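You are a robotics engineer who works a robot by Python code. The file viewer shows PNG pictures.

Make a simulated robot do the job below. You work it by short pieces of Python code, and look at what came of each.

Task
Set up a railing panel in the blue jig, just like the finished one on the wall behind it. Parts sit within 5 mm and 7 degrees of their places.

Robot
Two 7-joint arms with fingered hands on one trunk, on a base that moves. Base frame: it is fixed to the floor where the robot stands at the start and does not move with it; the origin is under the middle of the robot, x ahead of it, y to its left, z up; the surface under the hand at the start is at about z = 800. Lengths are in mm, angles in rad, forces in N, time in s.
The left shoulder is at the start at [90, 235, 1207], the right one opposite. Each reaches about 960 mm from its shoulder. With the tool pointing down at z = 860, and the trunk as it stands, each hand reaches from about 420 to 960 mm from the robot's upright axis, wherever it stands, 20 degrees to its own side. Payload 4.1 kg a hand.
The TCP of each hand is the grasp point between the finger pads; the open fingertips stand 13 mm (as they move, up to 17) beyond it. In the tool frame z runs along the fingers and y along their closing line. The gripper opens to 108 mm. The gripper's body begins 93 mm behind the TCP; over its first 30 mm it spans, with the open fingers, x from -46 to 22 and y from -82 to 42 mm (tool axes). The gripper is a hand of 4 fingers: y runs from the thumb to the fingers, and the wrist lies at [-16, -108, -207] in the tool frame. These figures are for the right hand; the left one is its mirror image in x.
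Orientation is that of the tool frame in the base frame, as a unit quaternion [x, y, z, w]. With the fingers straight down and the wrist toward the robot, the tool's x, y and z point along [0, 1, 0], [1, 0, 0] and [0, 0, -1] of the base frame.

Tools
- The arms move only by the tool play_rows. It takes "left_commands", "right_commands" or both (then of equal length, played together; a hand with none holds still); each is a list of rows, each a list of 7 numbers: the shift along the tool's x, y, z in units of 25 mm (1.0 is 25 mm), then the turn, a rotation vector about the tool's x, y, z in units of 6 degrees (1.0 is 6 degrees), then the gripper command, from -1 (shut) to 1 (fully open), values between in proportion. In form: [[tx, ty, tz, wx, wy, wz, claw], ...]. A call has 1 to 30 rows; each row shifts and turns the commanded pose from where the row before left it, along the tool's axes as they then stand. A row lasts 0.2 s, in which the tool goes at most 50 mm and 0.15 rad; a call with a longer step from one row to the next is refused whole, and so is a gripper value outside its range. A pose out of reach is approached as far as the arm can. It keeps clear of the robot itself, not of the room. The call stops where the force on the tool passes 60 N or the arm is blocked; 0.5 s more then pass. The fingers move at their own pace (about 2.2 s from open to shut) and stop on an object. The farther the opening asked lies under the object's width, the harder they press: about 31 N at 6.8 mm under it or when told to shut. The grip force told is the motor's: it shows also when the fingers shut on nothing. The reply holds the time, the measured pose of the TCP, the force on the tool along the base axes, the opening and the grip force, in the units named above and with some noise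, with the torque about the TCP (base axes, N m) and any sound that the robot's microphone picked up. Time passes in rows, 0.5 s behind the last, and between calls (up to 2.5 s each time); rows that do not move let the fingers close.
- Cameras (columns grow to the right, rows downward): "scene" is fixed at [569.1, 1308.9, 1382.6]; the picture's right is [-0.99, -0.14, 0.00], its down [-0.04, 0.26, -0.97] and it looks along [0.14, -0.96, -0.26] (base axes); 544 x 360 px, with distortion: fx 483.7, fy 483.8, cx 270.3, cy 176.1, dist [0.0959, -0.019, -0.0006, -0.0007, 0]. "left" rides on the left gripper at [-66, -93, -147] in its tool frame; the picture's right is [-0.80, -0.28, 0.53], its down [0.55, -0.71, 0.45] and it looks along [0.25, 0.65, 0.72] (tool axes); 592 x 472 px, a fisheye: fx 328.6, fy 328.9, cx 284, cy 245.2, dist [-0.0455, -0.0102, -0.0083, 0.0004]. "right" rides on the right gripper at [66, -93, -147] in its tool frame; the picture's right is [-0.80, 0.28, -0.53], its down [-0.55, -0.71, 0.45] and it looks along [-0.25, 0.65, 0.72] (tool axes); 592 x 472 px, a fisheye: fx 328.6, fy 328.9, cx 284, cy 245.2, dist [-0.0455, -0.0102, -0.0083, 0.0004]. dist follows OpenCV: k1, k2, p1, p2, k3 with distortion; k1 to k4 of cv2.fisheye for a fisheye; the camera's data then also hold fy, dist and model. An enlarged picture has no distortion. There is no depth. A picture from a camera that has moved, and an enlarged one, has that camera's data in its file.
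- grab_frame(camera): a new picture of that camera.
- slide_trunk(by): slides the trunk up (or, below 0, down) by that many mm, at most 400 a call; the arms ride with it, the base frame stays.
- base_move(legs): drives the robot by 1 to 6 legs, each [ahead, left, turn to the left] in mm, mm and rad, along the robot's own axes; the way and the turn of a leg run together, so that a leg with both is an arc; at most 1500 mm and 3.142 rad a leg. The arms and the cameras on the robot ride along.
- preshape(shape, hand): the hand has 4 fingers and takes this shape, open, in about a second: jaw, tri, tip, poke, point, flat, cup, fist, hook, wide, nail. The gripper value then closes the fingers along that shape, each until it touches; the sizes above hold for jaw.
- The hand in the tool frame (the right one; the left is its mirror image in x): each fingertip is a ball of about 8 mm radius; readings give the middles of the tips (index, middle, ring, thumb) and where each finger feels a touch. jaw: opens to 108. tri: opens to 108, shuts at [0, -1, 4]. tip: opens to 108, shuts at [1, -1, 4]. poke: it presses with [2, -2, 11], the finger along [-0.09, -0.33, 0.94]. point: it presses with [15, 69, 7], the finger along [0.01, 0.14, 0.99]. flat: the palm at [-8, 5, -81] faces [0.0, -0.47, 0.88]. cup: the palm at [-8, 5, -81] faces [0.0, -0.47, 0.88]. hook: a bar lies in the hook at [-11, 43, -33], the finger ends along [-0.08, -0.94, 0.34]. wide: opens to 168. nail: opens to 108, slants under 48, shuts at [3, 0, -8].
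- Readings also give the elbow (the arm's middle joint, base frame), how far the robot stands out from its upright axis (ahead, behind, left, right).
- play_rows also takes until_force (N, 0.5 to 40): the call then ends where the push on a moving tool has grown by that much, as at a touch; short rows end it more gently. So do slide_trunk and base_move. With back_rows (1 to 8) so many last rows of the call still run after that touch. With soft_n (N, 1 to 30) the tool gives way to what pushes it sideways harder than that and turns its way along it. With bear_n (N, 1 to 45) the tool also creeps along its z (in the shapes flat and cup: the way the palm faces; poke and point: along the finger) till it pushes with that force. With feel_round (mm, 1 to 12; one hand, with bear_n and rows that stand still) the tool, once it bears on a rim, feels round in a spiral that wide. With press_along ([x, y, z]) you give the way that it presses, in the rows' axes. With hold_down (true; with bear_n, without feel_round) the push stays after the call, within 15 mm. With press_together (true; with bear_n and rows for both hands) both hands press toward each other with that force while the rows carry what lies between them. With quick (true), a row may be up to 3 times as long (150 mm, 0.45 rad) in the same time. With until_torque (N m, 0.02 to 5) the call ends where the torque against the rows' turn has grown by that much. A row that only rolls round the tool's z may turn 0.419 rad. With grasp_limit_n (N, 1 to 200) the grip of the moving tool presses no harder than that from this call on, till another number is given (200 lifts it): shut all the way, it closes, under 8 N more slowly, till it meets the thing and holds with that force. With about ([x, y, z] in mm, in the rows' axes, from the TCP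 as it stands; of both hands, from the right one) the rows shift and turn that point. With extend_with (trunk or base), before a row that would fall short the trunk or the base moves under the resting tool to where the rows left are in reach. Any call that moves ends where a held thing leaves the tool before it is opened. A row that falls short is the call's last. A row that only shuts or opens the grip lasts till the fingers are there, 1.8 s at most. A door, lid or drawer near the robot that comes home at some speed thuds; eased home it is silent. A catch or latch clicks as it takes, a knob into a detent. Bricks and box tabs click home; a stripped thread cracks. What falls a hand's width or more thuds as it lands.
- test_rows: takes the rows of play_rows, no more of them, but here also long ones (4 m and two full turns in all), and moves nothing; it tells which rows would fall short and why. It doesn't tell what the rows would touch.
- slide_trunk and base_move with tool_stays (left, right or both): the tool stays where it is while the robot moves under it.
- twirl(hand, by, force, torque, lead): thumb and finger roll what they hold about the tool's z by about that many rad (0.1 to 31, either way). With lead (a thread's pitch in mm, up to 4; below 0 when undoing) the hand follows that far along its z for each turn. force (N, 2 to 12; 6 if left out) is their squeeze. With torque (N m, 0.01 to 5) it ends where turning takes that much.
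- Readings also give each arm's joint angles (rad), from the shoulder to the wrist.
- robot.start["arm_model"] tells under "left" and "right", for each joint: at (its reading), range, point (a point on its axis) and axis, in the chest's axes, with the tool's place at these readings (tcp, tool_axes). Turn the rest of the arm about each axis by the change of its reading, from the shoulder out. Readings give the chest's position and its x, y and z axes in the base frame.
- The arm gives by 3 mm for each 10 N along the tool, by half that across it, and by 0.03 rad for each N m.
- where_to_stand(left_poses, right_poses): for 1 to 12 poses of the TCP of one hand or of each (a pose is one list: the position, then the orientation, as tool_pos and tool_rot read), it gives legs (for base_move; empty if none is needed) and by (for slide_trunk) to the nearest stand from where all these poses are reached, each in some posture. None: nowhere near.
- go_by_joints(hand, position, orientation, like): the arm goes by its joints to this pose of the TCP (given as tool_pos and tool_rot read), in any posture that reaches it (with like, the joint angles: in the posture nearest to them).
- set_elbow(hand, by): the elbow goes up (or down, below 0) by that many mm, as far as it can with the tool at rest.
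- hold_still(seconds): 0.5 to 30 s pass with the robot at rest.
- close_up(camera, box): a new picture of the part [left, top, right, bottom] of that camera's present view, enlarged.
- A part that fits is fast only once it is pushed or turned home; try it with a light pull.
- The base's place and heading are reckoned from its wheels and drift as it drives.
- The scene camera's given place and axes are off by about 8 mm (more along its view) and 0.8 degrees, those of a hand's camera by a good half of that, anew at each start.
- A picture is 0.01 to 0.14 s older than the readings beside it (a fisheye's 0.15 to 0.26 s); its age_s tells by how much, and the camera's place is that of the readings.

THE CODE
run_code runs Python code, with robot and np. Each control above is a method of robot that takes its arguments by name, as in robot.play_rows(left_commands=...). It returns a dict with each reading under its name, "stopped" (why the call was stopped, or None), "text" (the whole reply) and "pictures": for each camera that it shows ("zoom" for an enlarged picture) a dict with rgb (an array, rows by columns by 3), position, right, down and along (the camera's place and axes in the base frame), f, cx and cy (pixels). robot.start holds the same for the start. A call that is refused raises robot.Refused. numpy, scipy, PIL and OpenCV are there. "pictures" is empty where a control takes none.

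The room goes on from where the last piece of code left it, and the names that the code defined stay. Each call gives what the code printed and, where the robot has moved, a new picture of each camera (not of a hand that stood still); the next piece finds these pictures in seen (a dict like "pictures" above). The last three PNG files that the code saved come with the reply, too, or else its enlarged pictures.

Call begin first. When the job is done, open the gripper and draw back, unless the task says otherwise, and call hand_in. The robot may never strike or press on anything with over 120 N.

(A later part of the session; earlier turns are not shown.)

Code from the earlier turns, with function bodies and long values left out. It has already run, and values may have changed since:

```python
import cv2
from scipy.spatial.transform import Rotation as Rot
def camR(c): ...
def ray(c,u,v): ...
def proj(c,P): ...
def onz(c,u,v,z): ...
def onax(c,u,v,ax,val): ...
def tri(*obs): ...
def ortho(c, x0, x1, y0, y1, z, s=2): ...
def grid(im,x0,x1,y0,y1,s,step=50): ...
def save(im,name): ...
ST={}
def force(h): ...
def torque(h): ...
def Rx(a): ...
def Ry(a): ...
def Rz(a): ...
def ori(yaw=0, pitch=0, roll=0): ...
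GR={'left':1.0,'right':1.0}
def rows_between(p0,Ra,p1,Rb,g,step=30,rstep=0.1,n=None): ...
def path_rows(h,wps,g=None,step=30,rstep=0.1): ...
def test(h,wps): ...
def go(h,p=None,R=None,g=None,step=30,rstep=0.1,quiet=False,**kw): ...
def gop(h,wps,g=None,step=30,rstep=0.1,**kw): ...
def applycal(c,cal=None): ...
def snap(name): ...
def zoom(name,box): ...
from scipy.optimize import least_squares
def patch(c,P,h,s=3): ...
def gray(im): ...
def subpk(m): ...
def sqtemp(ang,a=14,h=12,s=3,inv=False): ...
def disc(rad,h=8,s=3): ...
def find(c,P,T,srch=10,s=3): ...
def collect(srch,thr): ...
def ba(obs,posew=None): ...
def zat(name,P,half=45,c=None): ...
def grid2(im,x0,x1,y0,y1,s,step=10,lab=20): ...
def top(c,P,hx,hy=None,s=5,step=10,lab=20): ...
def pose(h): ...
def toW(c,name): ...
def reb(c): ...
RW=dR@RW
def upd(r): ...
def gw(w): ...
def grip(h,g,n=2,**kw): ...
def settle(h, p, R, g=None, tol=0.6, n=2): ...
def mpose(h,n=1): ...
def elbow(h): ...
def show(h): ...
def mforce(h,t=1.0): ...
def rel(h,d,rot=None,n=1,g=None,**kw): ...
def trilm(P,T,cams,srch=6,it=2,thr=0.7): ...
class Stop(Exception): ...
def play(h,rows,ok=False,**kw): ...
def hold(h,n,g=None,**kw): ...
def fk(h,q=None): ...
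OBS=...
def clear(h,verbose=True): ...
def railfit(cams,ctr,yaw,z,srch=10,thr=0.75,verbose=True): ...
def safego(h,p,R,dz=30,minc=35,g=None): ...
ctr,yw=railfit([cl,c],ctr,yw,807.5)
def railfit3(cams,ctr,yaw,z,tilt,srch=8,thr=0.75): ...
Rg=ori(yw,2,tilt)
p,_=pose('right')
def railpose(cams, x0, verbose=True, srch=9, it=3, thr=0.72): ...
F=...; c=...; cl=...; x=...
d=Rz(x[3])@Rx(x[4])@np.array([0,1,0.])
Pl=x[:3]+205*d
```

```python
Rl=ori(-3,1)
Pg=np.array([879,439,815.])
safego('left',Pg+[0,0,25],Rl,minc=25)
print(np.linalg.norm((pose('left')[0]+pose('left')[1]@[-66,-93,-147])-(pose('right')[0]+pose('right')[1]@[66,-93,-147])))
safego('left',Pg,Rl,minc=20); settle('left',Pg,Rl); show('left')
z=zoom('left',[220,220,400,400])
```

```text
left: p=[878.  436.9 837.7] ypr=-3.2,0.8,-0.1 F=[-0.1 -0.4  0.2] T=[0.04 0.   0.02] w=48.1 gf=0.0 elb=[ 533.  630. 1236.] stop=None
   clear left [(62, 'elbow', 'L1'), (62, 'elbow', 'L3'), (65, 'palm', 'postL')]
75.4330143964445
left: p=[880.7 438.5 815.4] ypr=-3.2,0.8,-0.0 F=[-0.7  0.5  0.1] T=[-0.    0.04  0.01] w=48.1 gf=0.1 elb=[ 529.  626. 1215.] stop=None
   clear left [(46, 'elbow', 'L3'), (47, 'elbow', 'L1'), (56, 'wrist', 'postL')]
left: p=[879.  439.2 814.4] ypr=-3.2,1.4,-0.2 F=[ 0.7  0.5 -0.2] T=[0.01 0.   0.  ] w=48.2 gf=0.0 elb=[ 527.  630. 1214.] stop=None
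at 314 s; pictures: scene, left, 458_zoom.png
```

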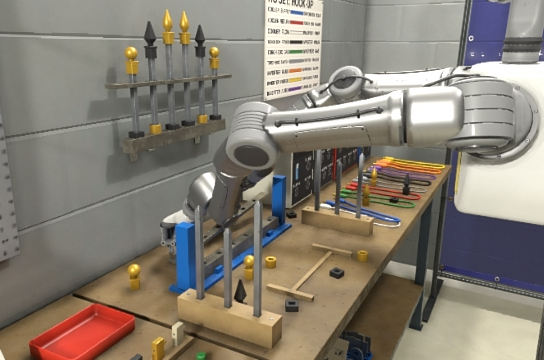

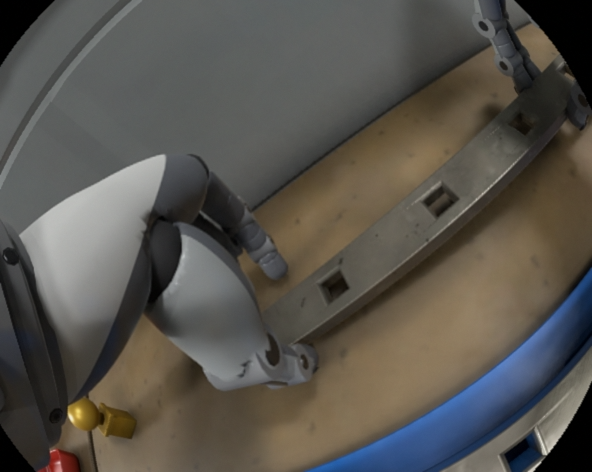

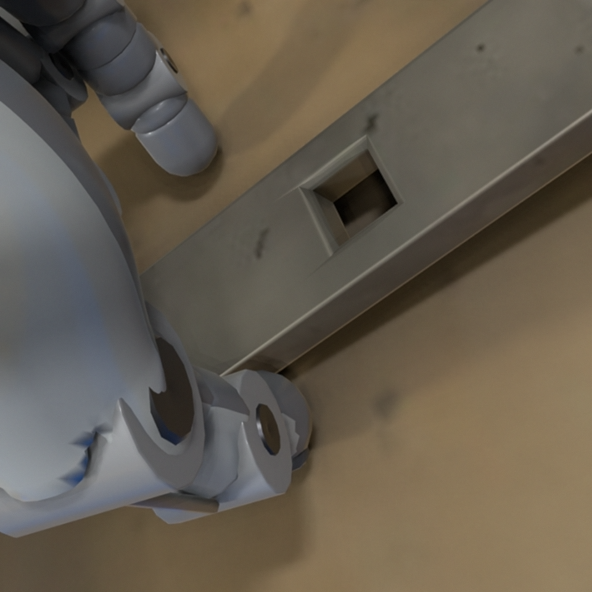

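```python
def both(dl,dr=None,n=None,step=10,rl=None,rr=None,ok=False,**kw):
    dl=np.array(dl,float); dr=dl if dr is None else np.array(dr,float)
    if n is None: n=int(max(1,np.ceil(max(np.linalg.norm(dl),np.linalg.norm(dr))/step)))
    rows={}
    for h,d,rot in(('left',dl,rl),('right',dr,rr)):
        p,R=pose(h); R1=R if rot is None else Rot.from_rotvec(np.radians(rot)).as_matrix()@R
        rows[h+'_commands']=rows_between(p,R,p+d,R1,GR[h],n=n); ST.pop(h+'_touch',None)
    r=upd(robot.play_rows(**rows,**kw))
    if not ok and (any('out of reach' in k for k in r) or (r['stopped'] and 'until_force' not in kw)): show('left');show('right'); raise Stop(str(r['stopped']))
    return r
def st2(t=0.5):
    upd(robot.hold_still(seconds=t))
    for h in('left','right'): print(' ',h,pose(h)[0].round(1),'F',(RW@np.array(ST[h+'_mean force'])).round(1),'w',ST[h+'_width'],ST.get(h+'_touch'),'clr',clear(h,False))
hold('left',6,-1,grasp_limit_n=18); st2()
rel('left',[0,1.5,25],n=8); st2()
both([0,0,15],step=5); st2(2)
```

```text
left [878.9 438.9 814.4] F [-0.6 -0.2 -0.1] w 19.8 [[-1.8, 6.8, 4.0], None, None, [1.5, -22.8, 2.9]] clr 41
  right [869.5 232.6 839.8] F [  0.1   0.1 -10.2] w 19.4 [[10.8, 11.5, 4.5], [-8.4, 13.2, 4.0], None, [-0.7, -18.5, 2.3]] clr 61
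  left [879.4 440.3 840.1] F [-0.2  0.1 -0.2] w 19.8 [[-2.2, 6.8, 4.1], None, None, [1.9, -22.9, 3.4]] clr 57
  right [869.6 232.6 840. ] F [  0.3  -0.5 -10.3] w 19.6 [[9.7, 11.5, 3.7], [-8.2, 12.8, 4.0], None, [-1.2, -18.3, 2.4]] clr 61
  left [879.2 441.4 854.7] F [-0.  -0.9 -0.6] w 20.3 [[-0.6, 7.1, 3.7], None, None, [2.2, -23.3, 2.7]] clr 66
  right [869.7 231.5 853.5] F [  0.    1.2 -10.1] w 20.4 [[10.3, 11.6, 3.9], [-10.5, 11.5, 3.8], None, [-1.0, -17.4, 2.9]] clr 66
at 323 s; pictures: scene, right, left
```

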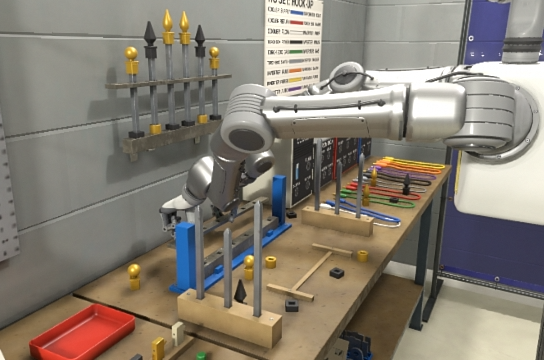

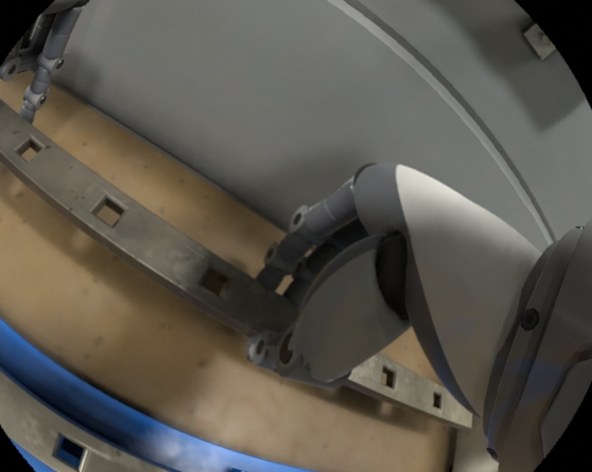

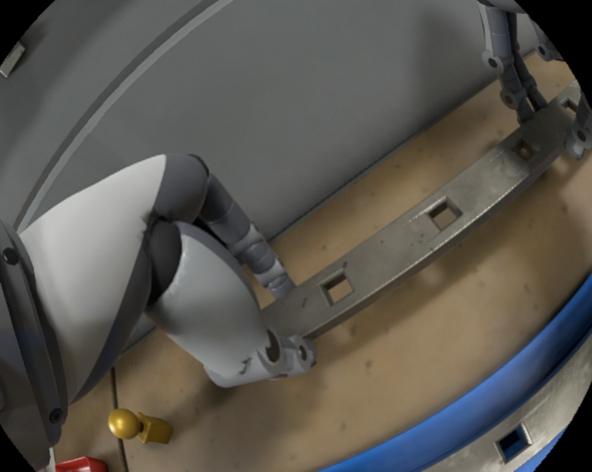

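```python
both([0,0,60],step=8); st2()
both([-20,85,30],step=8); st2()
both([0,0,60],step=8); st2()
both([-140,0,0],step=10); st2()
both([-140,0,0],step=10); st2()
clear('left');clear('right'); show('left'); show('right')
```

```text
left [879.  441.5 913.1] F [-0.1 -2.3 -0.4] w 20.4 [[-1.1, 6.5, 3.2], None, None, [1.6, -22.8, 2.9]] clr 98
  right [870.  232.2 916.4] F [  0.    2.2 -10.6] w 20.3 [[8.9, 12.5, 4.2], [-10.9, 12.1, 4.2], None, [-0.5, -17.7, 2.9]] clr 95
  left [860.  527.  946.2] F [ 0.5 -2.7 -0.8] w 20.1 [[-0.2, 8.3, 5.2], None, None, [1.9, -21.4, 3.2]] clr 67
  right [848.8 318.3 944.6] F [ -0.3   2.5 -10.6] w 20.3 [[8.6, 11.6, 4.3], [-10.8, 12.5, 4.1], None, [-1.0, -18.3, 3.1]] clr 169
  left [ 861.1  527.2 1006.2] F [ 0.1 -2.8 -0.5] w 20.1 [[-0.4, 7.9, 4.7], None, None, [1.3, -21.9, 3.6]] clr 118
  right [ 849.7  318.4 1005.1] F [  0.    3.4 -10.3] w 20.3 [[9.0, 11.5, 3.9], [-11.2, 12.0, 3.8], None, [-0.3, -18.2, 3.0]] clr 200
  left [ 718.6  528.5 1005.2] F [ 0.3 -0.3 -0.3] w 19.5 [[-3.7, 8.2, 5.1], None, None, [1.9, -20.9, 3.8]] clr 85
  right [ 709.8  315.9 1003.8] F [ -0.3  -0.2 -10.4] w 19.7 [[10.0, 12.3, 3.7], [-7.5, 13.0, 4.2], None, [-1.1, -17.4, 3.3]] clr 195
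  left [ 579.1  527.4 1004.3] F [-0.5 -0.1  0.1] w 19.5 [[-0.6, 8.9, 4.7], None, None, [2.5, -21.1, 2.7]] clr 73
  right [ 568.7  317.4 1003. ] F [  0.3   0.3 -10.1] w 19.7 [[10.2, 12.2, 3.8], [-7.9, 12.5, 3.8], None, [-1.5, -18.1, 3.0]] clr 244
   clear left [(73, 'palm', 'L3'), (82, 'wrist', 'L3'), (98, 'palm', 'L2')]
   clear right [(244, 'palm', 'R3'), (248, 'cam', 'L3'), (253, 'palm', 'R2')]
left: p=[ 579.1  527.4 1004.3] ypr=-3.2,1.4,-0.2 F=[-0.8 -0.7 -0.5] T=[-0.01  0.01 -0.06] w=19.5 gf=18.3 elb=[ 404.  835. 1393.] stop=None
right: p=[ 568.7  317.4 1003. ] ypr=-3.2,1.9,0.1 F=[ 0.2  0.3 -9.9] T=[-0.   -0.02 -0.06] w=19.7 gf=29.9 elb=[ 472.  107. 1477.] stop=None
at 340 s; pictures: scene, right, left
```

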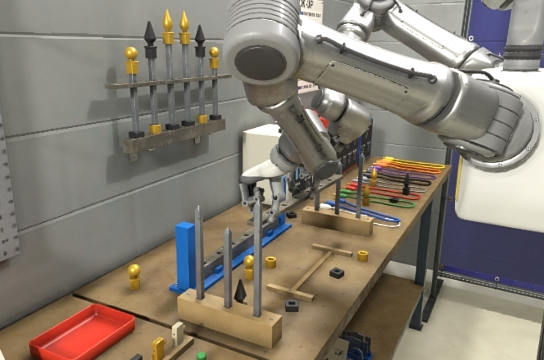

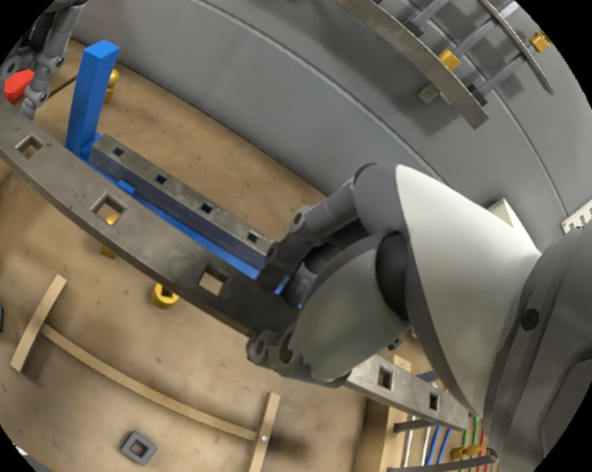

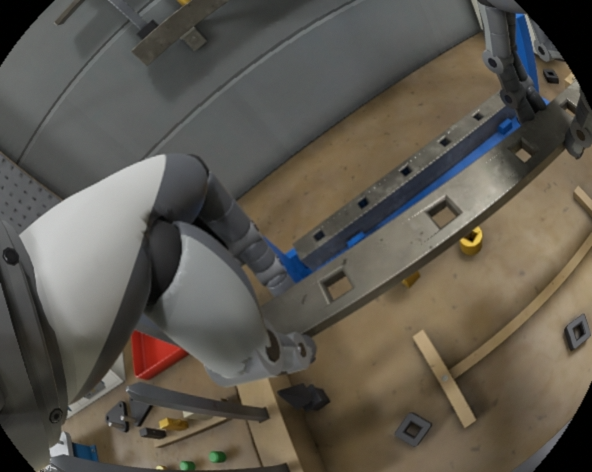

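```python
both([-7,-6,-40],[0,-6,-40],step=8); st2()
for i in range(4):
    if clear('left',False)<45:
        upd(robot.set_elbow(hand='left',by=40)); clear('left')
    both([0,0,-30],step=8); st2()
clear('left');clear('right'); show('left'); show('right')
c=snap('right'); cl=snap('left')
p=pose('right')[0]; x=railpose([c,cl],[p[0]-2.5,p[1]+2,p[2],0,0])
z=zat('left',[560,483,815],50,cl)
```

```text
left [573.2 522.8 964.9] F [ 0.8 -1.3 -0.1] w 20.2 [[-1.1, 8.9, 4.7], None, None, [2.4, -21.1, 3.4]] clr 67
  right [568.  311.6 963.4] F [ -0.4   1.2 -10.5] w 19.3 [[9.8, 12.1, 4.2], [-7.5, 13.8, 4.0], None, [-0.3, -18.4, 3.1]] clr 233
  left [572.4 521.8 935.7] F [ 1.  -1.9 -0.4] w 20.3 [[-2.1, 9.6, 4.0], None, None, [2.4, -22.2, 3.2]] clr 61
  right [568.5 312.7 933.3] F [ -1.2   1.6 -10. ] w 19.9 [[9.4, 12.2, 3.9], [-9.7, 13.2, 4.3], None, [-0.8, -18.1, 3.0]] clr 229
  left [573.  522.5 905.9] F [ 1.2 -2.1 -0.5] w 19.3 [[-1.0, 9.0, 5.3], None, None, [1.8, -20.9, 2.9]] clr 37
  right [570.1 312.9 902.4] F [ -1.1   2.2 -10.4] w 20.4 [[8.2, 12.9, 3.7], [-12.3, 12.4, 4.4], None, [-1.6, -17.9, 3.0]] clr 221
   clear left [(46, 'fore', 'L3'), (65, 'palm', 'L3'), (65, 'wrist', 'L3')]
  left [574.4 522.2 875.4] F [ 1.7 -2.1 -0.2] w 19.8 [[-2.7, 9.3, 5.2], None, None, [1.4, -20.6, 3.1]] clr 18
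  right [570.  311.7 872.6] F [ -1.4   1.2 -10.5] w 19.8 [[8.6, 12.0, 4.3], [-11.0, 12.8, 3.5], None, [-0.9, -18.9, 2.6]] clr 216
   clear left [(28, 'fore', 'L3'), (64, 'palm', 'L3'), (64, 'wrist', 'L3')]
  left [574.4 522.2 844.5] F [ 0.7  2.3 -0.5] w 19.7 [[-1.6, 8.4, 5.1], None, None, [3.0, -21.7, 3.5]] clr 4
  right [568.8 312.5 842.1] F [ -1.   -2.6 -10.4] w 19.5 [[10.0, 11.6, 3.8], [-9.1, 12.8, 3.8], None, [-0.9, -18.3, 2.7]] clr 205
   clear left [(4, 'fore', 'L3'), (51, 'elbow', 'L3'), (65, 'palm', 'L3')]
   clear right [(205, 'elbow', 'R3'), (206, 'elbow', 'R1'), (208, 'fore', 'R3')]
left: p=[574.4 522.2 844.5] ypr=-2.9,1.2,-0.3 F=[0.5 2.7 0. ] T=[0.01 0.01 0.17] w=19.7 gf=17.6 elb=[ 470.  787. 1291.] stop=None
right: p=[568.8 312.5 842.1] ypr=-3.1,2.1,-0.0 F=[ -0.5  -1.9 -10.6] T=[-0.01 -0.01 -0.01] w=19.5 gf=30.5 elb=[ 527.  145. 1331.] stop=None
rail [568.71 315.25 837.35   0.08   1.84] n [('r', 0), ('r', 1), ('r', 2), ('r', 4), ('r', 5), ('l', 0), ('l', 1), ('l', 2)] res 1.2
at 352 s; pictures: scene, right, left, 492_zoom.png
```

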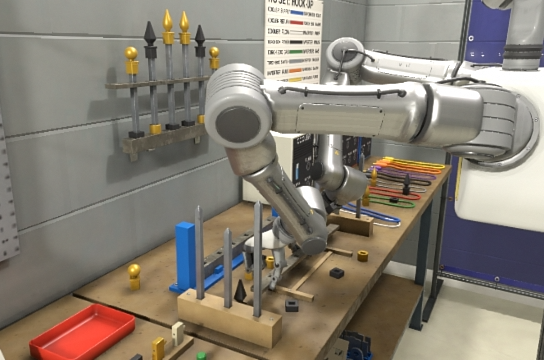

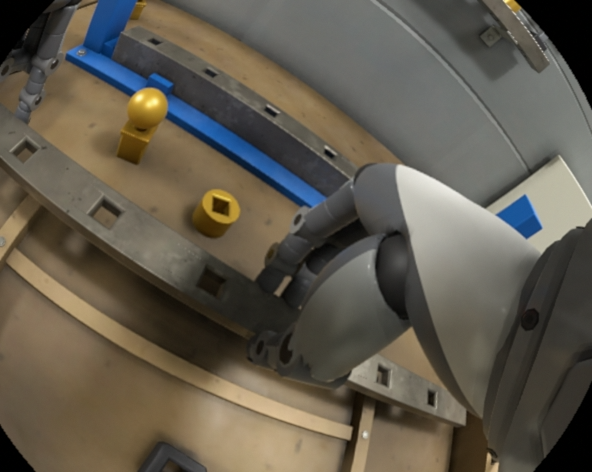

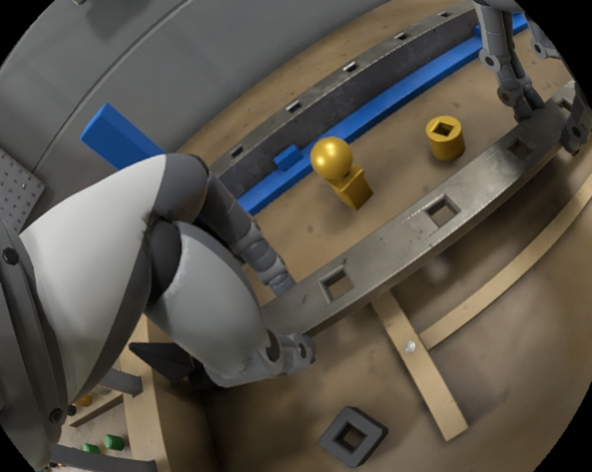

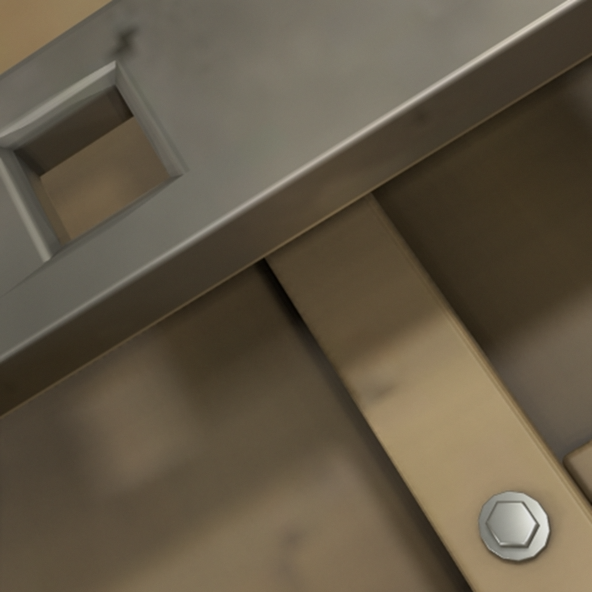

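```python
r=upd(robot.slide_trunk(by=90,tool_stays='both')); print(r['stopped']); st2(); clear('left'); show('left')
upd(robot.set_elbow(hand='left',by=40)); clear('left'); show('left')
both([-2,-8,-2],[-2,-8,0],step=5); st2()
```

```text
None
  left [573.4 521.6 843.2] F [ 1.2  3.2 -0.2] w 20.3 [[-2.3, 8.5, 5.2], None, None, [1.7, -21.1, 2.3]] clr 6
  right [568.8 311.2 840.8] F [ -1.1  -3.7 -10.2] w 19.8 [[8.2, 11.1, 4.1], [-7.2, 11.3, 4.5], None, [-0.7, -18.4, 3.1]] clr 211
   clear left [(6, 'fore', 'L3'), (52, 'elbow', 'L3'), (65, 'palm', 'L3')]
left: p=[573.4 521.6 843.2] ypr=-3.1,1.0,-0.3 F=[ 0.3  3.4 -1. ] T=[ 0.01 -0.02  0.12] w=20.3 gf=18.0 elb=[ 478.  771. 1302.] stop=None
   clear left [(13, 'fore', 'L3'), (60, 'elbow', 'L3'), (65, 'palm', 'L3')]
left: p=[573.6 522.  843.5] ypr=-3.2,1.4,-0.2 F=[ 0.3  3.5 -0.8] T=[ 0.02 -0.    0.1 ] w=20.3 gf=17.2 elb=[ 500.  739. 1323.] stop=None
  left [571.5 514.1 844. ] F [ 0.6  3.2 -0. ] w 20.3 [[-1.7, 8.7, 4.7], None, None, [2.1, -20.7, 3.2]] clr 13
  right [567.6 304.4 841.3] F [ -0.9  -3.2 -10.6] w 19.6 [[8.7, 11.7, 4.0], [-7.1, 11.8, 4.1], None, [-0.5, -18.3, 2.6]] clr 206
at 357 s; pictures: scene, right, left
```

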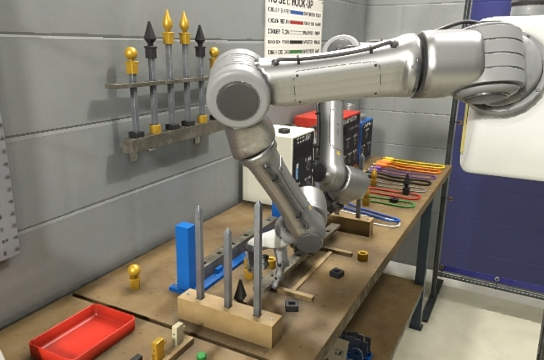

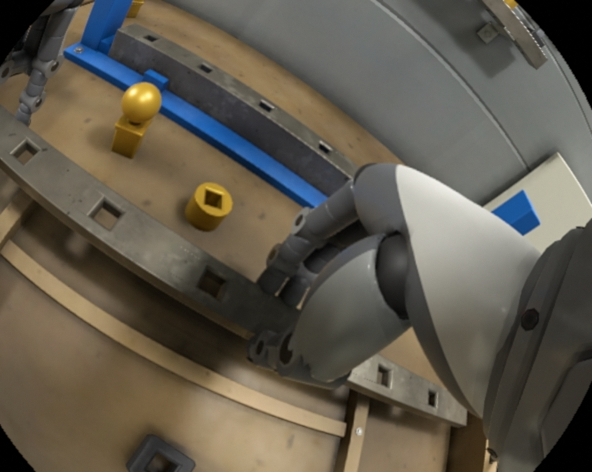

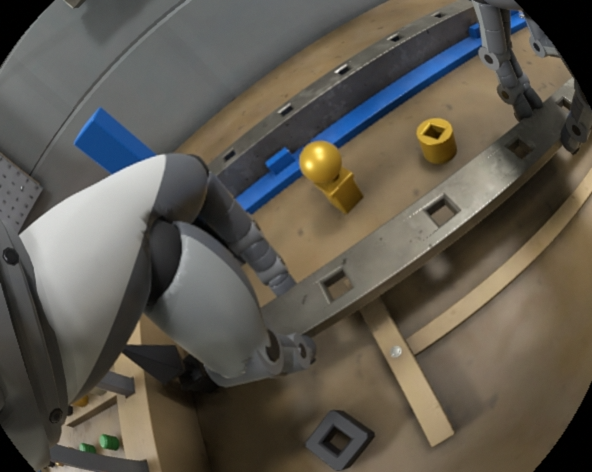

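```python
both([0,-1.5,-12],[0,0,-10],step=4); st2()
for i in range(8):
    both([0,0,-2],n=1); upd(robot.hold_still(seconds=0.5))
    Fl=RW@np.array(ST['left_mean force']); Fr=RW@np.array(ST['right_mean force']); print(pose('left')[0].round(1),pose('right')[0].round(1),Fl.round(1),Fr.round(1),clear('left',False))
    if Fl[2]+Fr[2]>-1.5: break
st2()
```

```text
left [570.7 512.  829.8] F [ 0.6  5.5 -0.2] w 19.4 [[-1.4, 8.4, 4.7], None, None, [2.1, -21.5, 2.4]] clr -1
  right [568.5 303.8 830.9] F [ -0.4  -5.6 -10. ] w 19.5 [[9.5, 12.0, 3.6], [-8.1, 11.7, 3.9], None, [-0.8, -17.9, 3.5]] clr 200
[572.6 512.7 829.3] [567.2 304.  829.3] [0.7 3.6 0.5] [ -0.   -4.3 -11.1] -1
[571.6 513.4 827.3] [568.3 303.1 826.3] [ 0.1  3.9 -0. ] [ -0.3  -3.4 -10.5] -3
[571.2 512.4 825.2] [569.3 303.6 825.9] [ 0.8  4.7 -0.1] [ -0.7  -4.6 -10.2] -4
[571.3 512.6 822.3] [567.1 304.2 825.6] [ 1.2  4.2 -1.8] [-0.2 -4.3 -6.8] -3
[572.  513.6 821.1] [567.4 302.7 822.8] [ 0.2  5.2 -0. ] [-1.1 -4.4 -5.3] -4
[572.  513.6 820.7] [568.1 303.3 824.5] [0.1 5.  3.4] [-1.  -5.1  0.9] -3
  left [572.  513.6 820.7] F [0.4 5.1 3.1] w 19.7 [[-2.0, 8.4, 4.7], None, None, [2.8, -22.6, 3.2]] clr -3
  right [568.1 303.3 824.5] F [-1.8 -5.2  0.6] w 19.6 [[9.5, 11.1, 3.4], [-8.3, 12.4, 4.0], None, [-0.8, -17.8, 2.5]] clr 196
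at 367 s; pictures: scene, right, left
```

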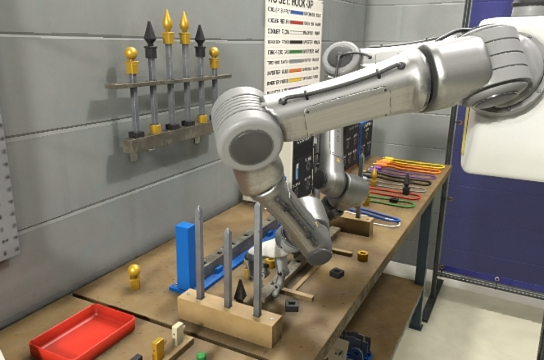

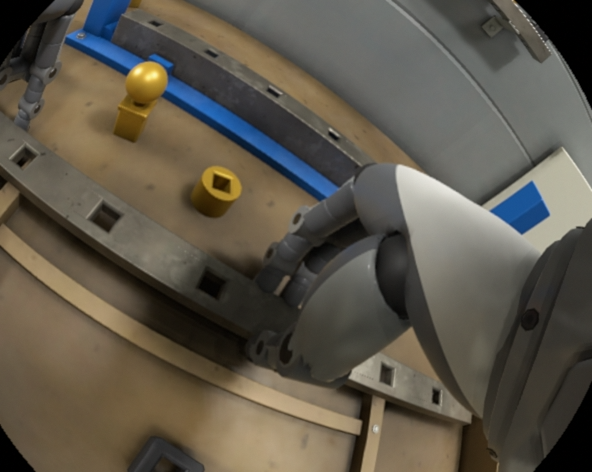

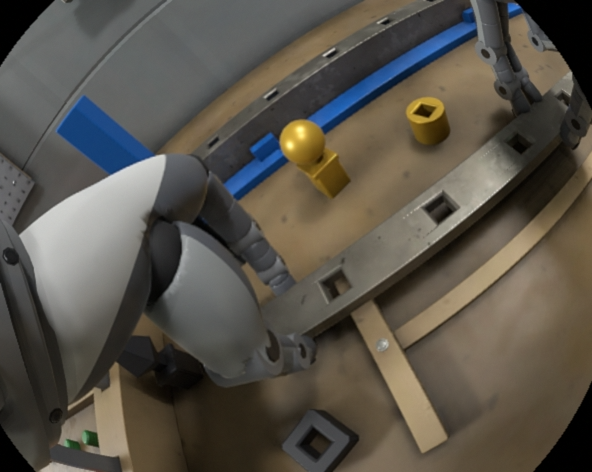

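```python
both([0,1.0,1],[0,0,0.3],n=1)
hold('left',3,gw(46),ok=True); hold('right',3,gw(42),ok=True); st2()
both([0,0,30],step=8,ok=True); st2()
both([0,-10,150],[0,-60,150],step=20); st2()
c=snap('right'); cl=snap('left'); x=railpose([c,cl],[566,306,825,0,0]); TOPR=x
```

```text
left [570.3 514.  820.6] F [ 0.1  0.2 -0.2] w 48.5 None clr -3
  right [567.5 303.9 824.7] F [ 0.2 -0.  -0.1] w 43.3 None clr 196
  left [570.7 513.4 848.8] F [0.3 0.3 0.2] w 48.5 None clr 7
  right [567.3 304.9 850.1] F [-0.2  0.3 -0.1] w 43.3 None clr 209
  left [ 570.4  501.6 1001.8] F [ 0.3  0.2 -0.3] w 48.5 None clr 95
  right [ 569.1  244.7 1001.8] F [-0.1 -0.4  0. ] w 43.3 None clr 173
rail [567.42 307.93 817.62   0.03  -0.7 ] n [('r', 1), ('r', 2), ('r', 3), ('r', 4), ('r', 5), ('l', 0), ('l', 1), ('l', 2), ('l', 3), ('l', 4)] res 0.6
at 377 s; pictures: scene, right, left
```

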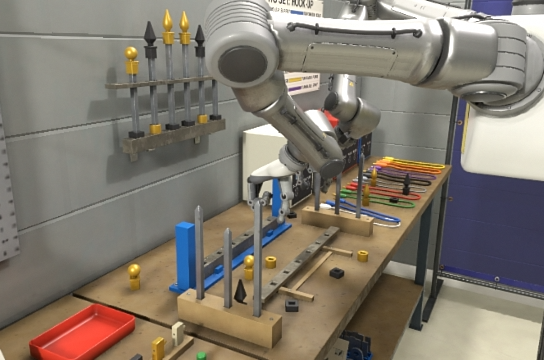

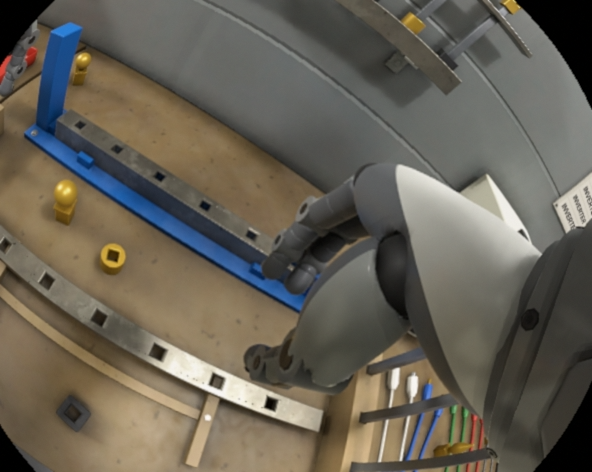

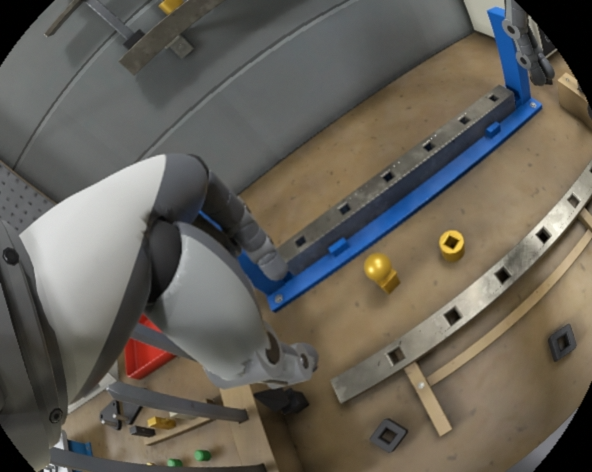

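```python
def clear(h,verbose=True):
    P,_,_=fk(h); p,R=pose(h); sg=1 if h=='right' else -1; cam=p+R@np.array([66*sg,-93,-147])
    segs={'upper':(P[2],P[3],52),'elbow':(P[3],P[4],58),'fore':(P[4],P[5],38),'wrist':(P[5],P[6],48),'palm':(P[6],p+R@np.array([-12*sg,-20,-110]),48),'cam':(cam,cam,25)}
    out=[]
    for sn,(a,b,rad) in segs.items():
        S=a+np.linspace(0,1,25)[:,None]*(b-a)
        for k,(x,y,z,r_) in OBS.items():
            d=np.sqrt(np.maximum(np.hypot(S[:,0]-x,S[:,1]-y)-r_,0)**2+np.maximum(S[:,2]-z,0)**2).min()-rad
            out.append((round(d),sn,k))
    out.sort()
    if verbose: print('   clear',h,out[:3])
    return out[0][0]
zA=zat('left',[495,530,810],40,cl); zB=zat('left',[636,366,815],30,cl); zC=zat('right',[636,366,815],30,c); zD=zat('right',[462,328,810],35,c); zE=zat('left',[462,328,810],30,cl)
save(np.hstack([top(zA,[495,530,814],28,28,10,5,10),top(zB,[636,366,821],28,28,10,5,10),top(zC,[636,366,821],28,28,10,5,10)]),'a.png')
save(np.hstack([top(zD,[462,328,814],28,28,10,5,10),top(zE,[462,328,814],28,28,10,5,10)]),'b.png')
print(test('left',[([495,530,900],ori(30)),([495,530,814],ori(30))]))
print(test('right',[([462,328,900],ori(-10)),([462,328,814],ori(-10))]))
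print(test('right',[([433,204,900],ori(0)),([433,204,814],ori(0))]))
```

```text
every row is in reach
left fingertips at the last pose, as now bent (base frame): [[675.0, 335.0, 809.0], [639.0, 337.0, 863.0], [631.0, 354.0, 872.0], [612.0, 326.0, 809.0]]
every row is in reach
right fingertips at the last pose, as now bent (base frame): [[573.0, 143.0, 808.0], [564.0, 126.0, 808.0], [524.0, 128.0, 872.0], [517.0, 161.0, 809.0]]
every row is in reach
right fingertips at the last pose, as now bent (base frame): [[505.0, 41.0, 808.0], [499.0, 23.0, 808.0], [459.0, 18.0, 872.0], [446.0, 49.0, 809.0]]
at 377 s; pictures: scene, a.png, b.png
```

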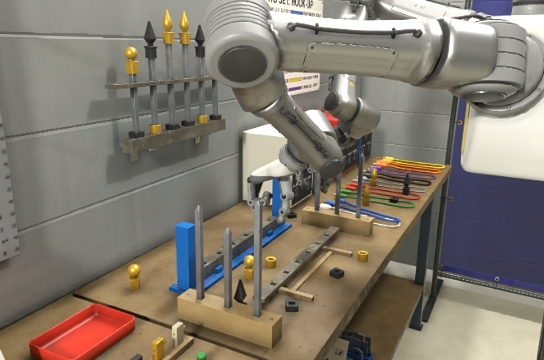

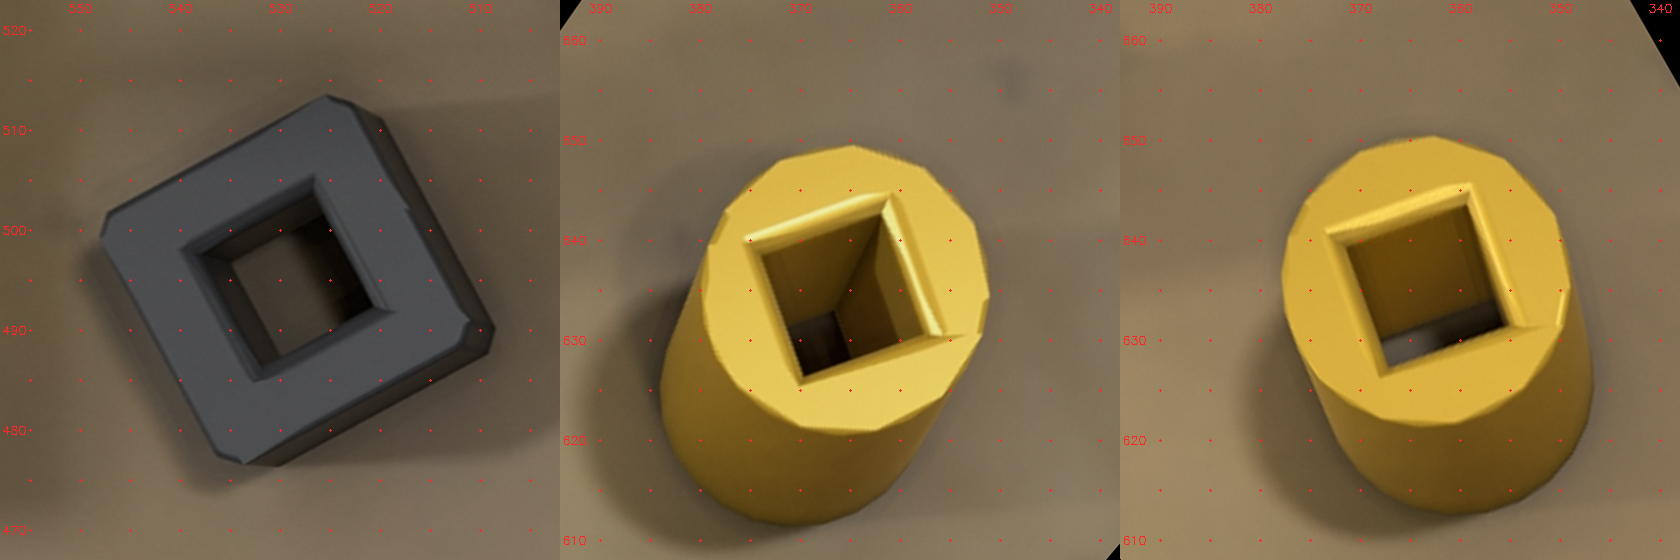

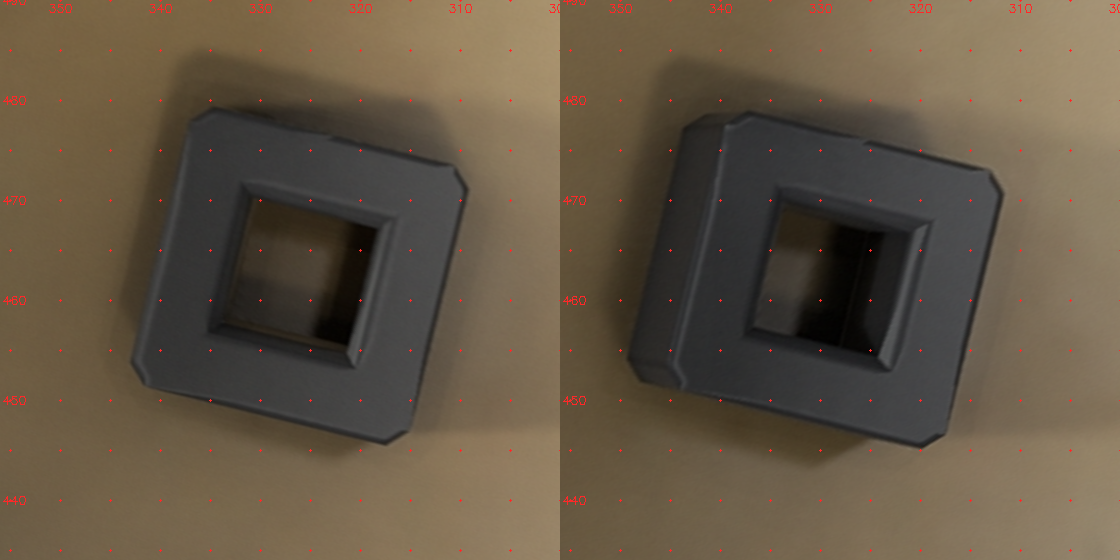

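```python
gop('left',[([560,510,1200],ori(0)),([500,700,1300],ori(10))])
Rg=ori(-13.3,1)
go('right',[462.4,327,900],Rg,g=gw(46)); go('right',[462.4,327,850],Rg); settle('right',[462.4,327,850],Rg)
c=snap('right'); z=zat('right',[462,327,814],50,c); save(top(z,[462,327,814],28,28,10,5,10),'a.png')
```

```text
!! left hand out of reach, approached as far as the arm can row 4 (row 4: joint 3, 4 at its end (1 is at the shoulder); short by 10.0 mm and 0.0 rad)
left: p=[ 566.9  505.8 1104. ] ypr=-1.6,0.6,-0.1 F=[-0.6  0.3 -0.2] T=[-0.01  0.02  0.  ] w=48.8 gf=0.0 elb=[ 426.  755. 1560.] stop=None
Traceback (most recent call last):
  File "code59", line 2, in <module>
    gop('left',[([560,510,1200],ori(0)),([500,700,1300],ori(10))])
    ~~~^^^^^^^^^^^^^^^^^^^^^^^^^^^^^^^^^^^^^^^^^^^^^^^^^^^^^^^^^^^
  File "code5", line 55, in gop
    r=play(h,path_rows(h,wps,g,step,rstep),**kw); show(h); return r
  File "code33", line 10, in play
    if short and not ok: show(h); raise Stop(str(r[short[0]]))
                                  ^^^^^^^^^^^^^^^^^^^^^^^^^^^^
Stop: row 4 (row 4: joint 3, 4 at its end (1 is at the shoulder); short by 10.0 mm and 0.0 rad)
at 379 s; pictures: scene, left
```

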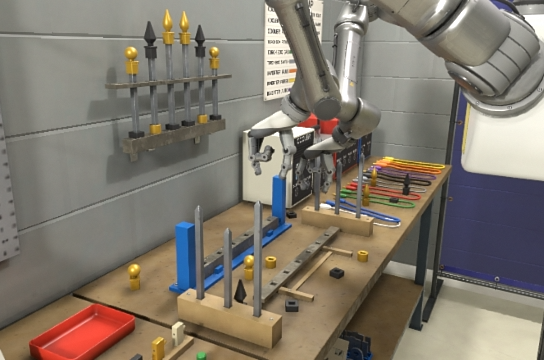

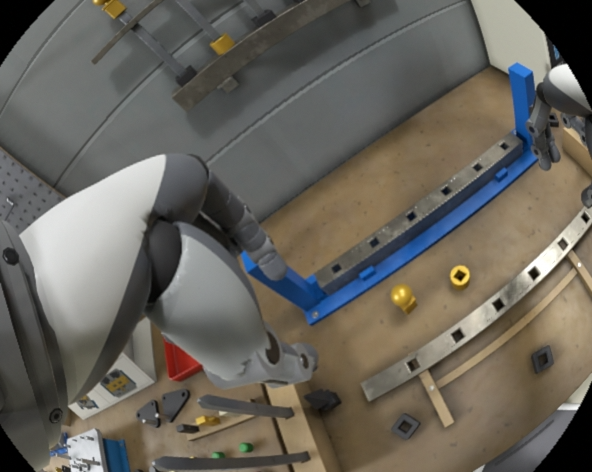

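```python
print(ST['left_joint angles'],ST['right_joint angles'])
PARK={'left':([640,760,1230],ori(10)),'right':([640,-80,1230],ori(-10))}
print(test('left',[([660,520,1190],ori(0)),PARK['left']]))
gop('left',[([660,520,1190],ori(0)),PARK['left']])
Rg=ori(-13.3,1)
print(test('right',[([500,327,900],Rg),([462.4,327,850],Rg)]))
go('right',[500,327,900],Rg,g=gw(46)); go('right',[462.4,327,850],Rg); settle('right',[462.4,327,850],Rg)
c=snap('right'); z=zat('right',[462,327,814],50,c); save(top(z,[462,327,814],28,28,10,5,10),'a.png')
```

```text
[2.107, 1.007, -2.553, 2.522, 0.379, -0.934, 2.381] [1.943, 0.532, -2.197, 2.145, -2.389, 1.049, -0.71]
every row is in reach
left fingertips at the last pose, as now bent (base frame): [[887.0, 493.0, 1225.0], [854.0, 507.0, 1280.0], [853.0, 526.0, 1289.0], [826.0, 506.0, 1226.0]]
left: p=[ 641.3  760.  1229.3] ypr=10.0,-0.4,0.0 F=[0.4 0.  0. ] T=[ 0.01  0.03 -0.01] w=48.8 gf=0.1 elb=[ 231.  921. 1494.] stop=None
every row is in reach
right fingertips at the last pose, as now bent (base frame): [[573.0, 140.0, 845.0], [563.0, 124.0, 844.0], [521.0, 129.0, 908.0], [518.0, 161.0, 844.0]]
right: p=[498.9 326.7 897.6] ypr=-13.1,0.9,0.3 F=[-0.2 -0.8  0.4] T=[0.05 0.03 0.04] w=45.7 gf=0.0 elb=[ 530.  170. 1355.] stop=None
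right: p=[465.4 326.6 849.3] ypr=-13.4,1.0,-0.0 F=[-0.2 -0.3 -0.2] T=[-0.02  0.02  0.01] w=46.2 gf=0.0 elb=[ 523.  171. 1288.] stop=None
at 386 s; pictures: scene, right, left, a.png
```

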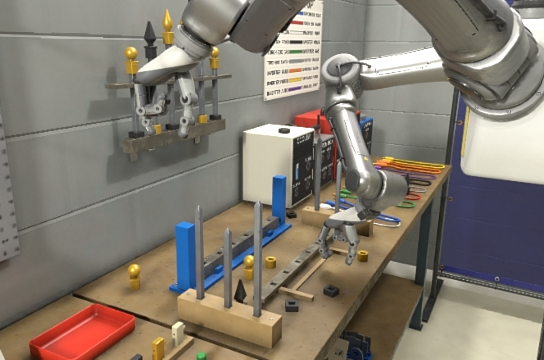

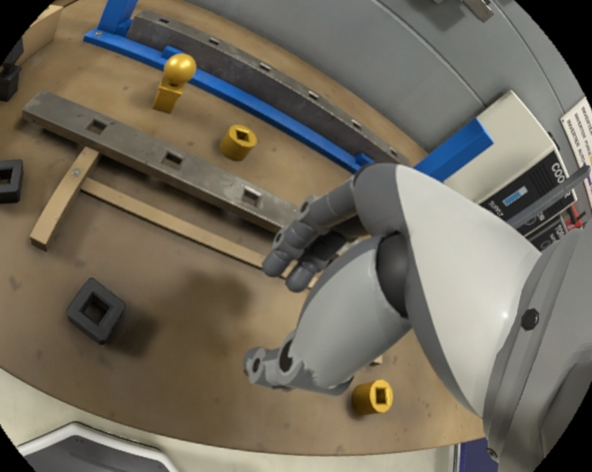

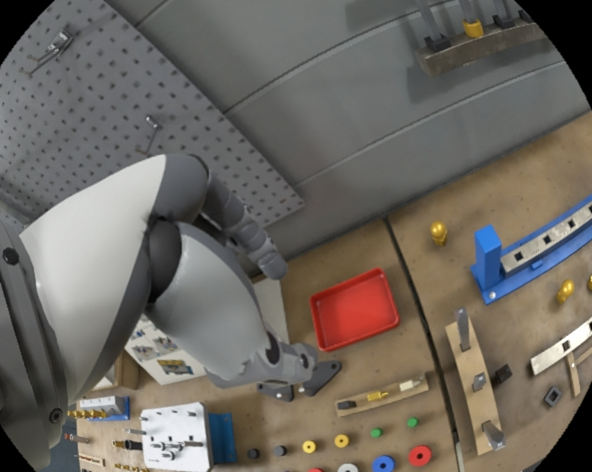

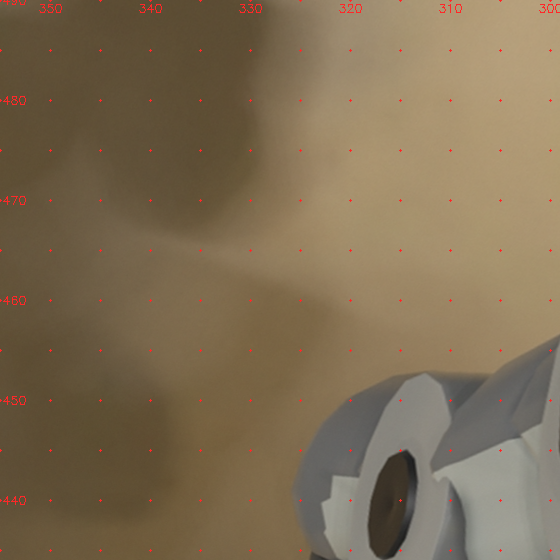

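```python
show('right'); print(ST['right_joint angles'],ST['trunk travel left (down, up)'],ST['robot x, y, heading'])
c=snap('right'); P=onz(c,97,308,814); print(P)
z=zat('right',P,45,c); 
print('gc2',find(c,np.array([433,204,821.]),sqtemp(0,14,10),8),'gc1',find(c,np.array([635.6,364.5,821.]),sqtemp(17,14,10),8))
cl=snap('left'); print('bc2',find(cl,np.array([495,529.3,814.]),sqtemp(28,14,10),8))
save(np.hstack([top(z,P,28,28,10,5,10)]),'a.png')
zs=zoom('scene',[215,215,395,335])
save(zs['rgb'],'b.png')
```

```text
right: p=[462.6 326.8 851. ] ypr=-13.1,1.1,0.1 F=[ 0.1  1.2 -0.3] T=[-0.05 -0.01  0.  ] w=46.2 gf=0.0 elb=[ 522.  173. 1291.] stop=None
[1.511, 0.157, -2.059, 1.951, -2.416, 1.478, -0.496] [-836.0, 104.0] [167.7, 290.8, -0.343]
[441.63 421.24 814.  ]
gc2 (0.9579735994338989, array([432.27, 205.04, 821.  ])) gc1 (0.9278380274772644, array([632.5 , 365.51, 821.  ]))
bc2 (0.9423765540122986, array([494.77, 529.56, 814.  ]))
at 386 s; pictures: a.png, b.png
```

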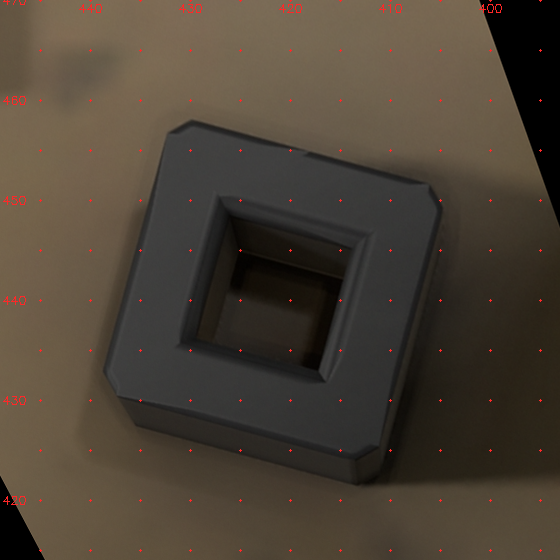

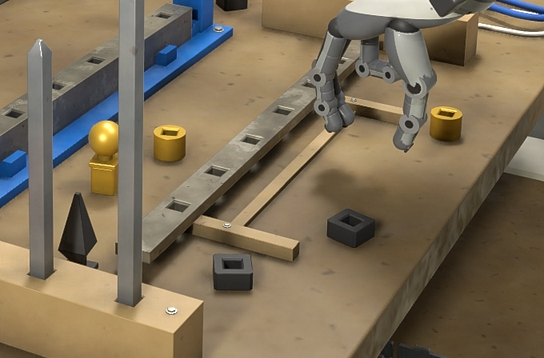

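```python
def sqmodel(a,cut=0.18,n=7):
    # sample points and normals on a square's sides
    t=np.linspace(-0.5+cut,0.5-cut,n)*a; P=[];N=[]
    for k in range(4):
        Rm=Rz(90*k)[:2,:2]
        for s_ in t: P.append(Rm@[a/2,s_]); N.append(Rm@[1,0])
    return np.array(P),np.array(N)
def fitsq(c,P,yaw,sizes,rng=4,yr=8,s=8,draw=True,circle=None):
    # best x,y,yaw of concentric squares (and a circle) at height P[2], by edge strength
    h=24; im=ortho(c,P[0]-h,P[0]+h,P[1]-h,P[1]+h,P[2],s)
    f=cv2.GaussianBlur(np.log(im.astype(np.float32)+12),(0,0),s*0.18)
    gx=-cv2.Sobel(f,cv2.CV_32F,0,1); gy=-cv2.Sobel(f,cv2.CV_32F,1,0)
    ms=[sqmodel(a,0.12 if a<20 else 0.14,11) for a in sizes]
    if circle: t=np.linspace(0,2*np.pi,44,endpoint=False); n_=np.stack([np.cos(t),np.sin(t)],1); ms.append((n_*circle/2,n_))
    M=np.vstack([m[0] for m in ms]); N=np.vstack([m[1] for m in ms])
    from scipy.ndimage import map_coordinates as mc
    def score(dx,dy,a):
        Rm=Rz(a)[:2,:2]; Q=M@Rm.T; Nn=N@Rm.T
        ii=(h-(Q[None,:,0]+dx[:,None]))*s; jj=(h-(Q[None,:,1]+dy[:,None]))*s
        i0=np.clip(np.round(ii).astype(int),0,im.shape[0]-1); j0=np.clip(np.round(jj).astype(int),0,im.shape[1]-1)
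        g=np.linalg.norm(gx[i0,j0]*Nn[None,:,0,None]+gy[i0,j0]*Nn[None,:,1,None],axis=2)
        return np.sqrt(g).mean(1)
    g=np.arange(-rng,rng+.01,0.15); DX,DY=[v.ravel() for v in np.meshgrid(g,g)]
    best=(-1,)
    for a in np.arange(yaw-yr,yaw+yr+.01,0.75):
        sc=score(DX,DY,a); k=sc.argmax()
        if sc[k]>best[0]: best=(sc[k],DX[k],DY[k],a)
    _,dx,dy,a=best
    if draw:
        for q in M@Rz(a)[:2,:2].T: cv2.circle(im,(int(round((h-q[1]-dy)*s)),int(round((h-q[0]-dx)*s))),1,(255,0,0),-1)
    return np.array([P[0]+dx,P[1]+dy,P[2]]),a,im
P,a,im=fitsq(z,[441,421.5,814],-14,[29,15.6]); print(P,a)
Rg=ori(a,1)
print(test('right',[([P[0],P[1],860],Rg),([P[0],P[1],814],Rg)]))
go('right',[P[0],P[1],860],Rg,step=15); settle('right',[P[0],P[1],850],Rg)
c=snap('right'); z=zat('right',P,50,c); P2,a2,im2=fitsq(z,P,a,[29,15.6]); print(P2,a2)
save(np.hstack([im,im2]),'a.png')
```

```text
[441.05 421.7  814.  ] -15.25
every row is in reach
right fingertips at the last pose, as now bent (base frame): [[587.0, 234.0, 810.0], [576.0, 219.0, 810.0], [534.0, 227.0, 874.0], [529.0, 259.0, 810.0]]
right: p=[441.  420.5 860.3] ypr=-15.4,0.8,-0.4 F=[-0.2  0.2 -0.3] T=[ 0.01 -0.01  0.04] w=46.2 gf=0.1 elb=[ 503.  244. 1272.] stop=None
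[441.25 421.75 814.  ] -15.0
at 390 s; pictures: scene, right, a.png
```

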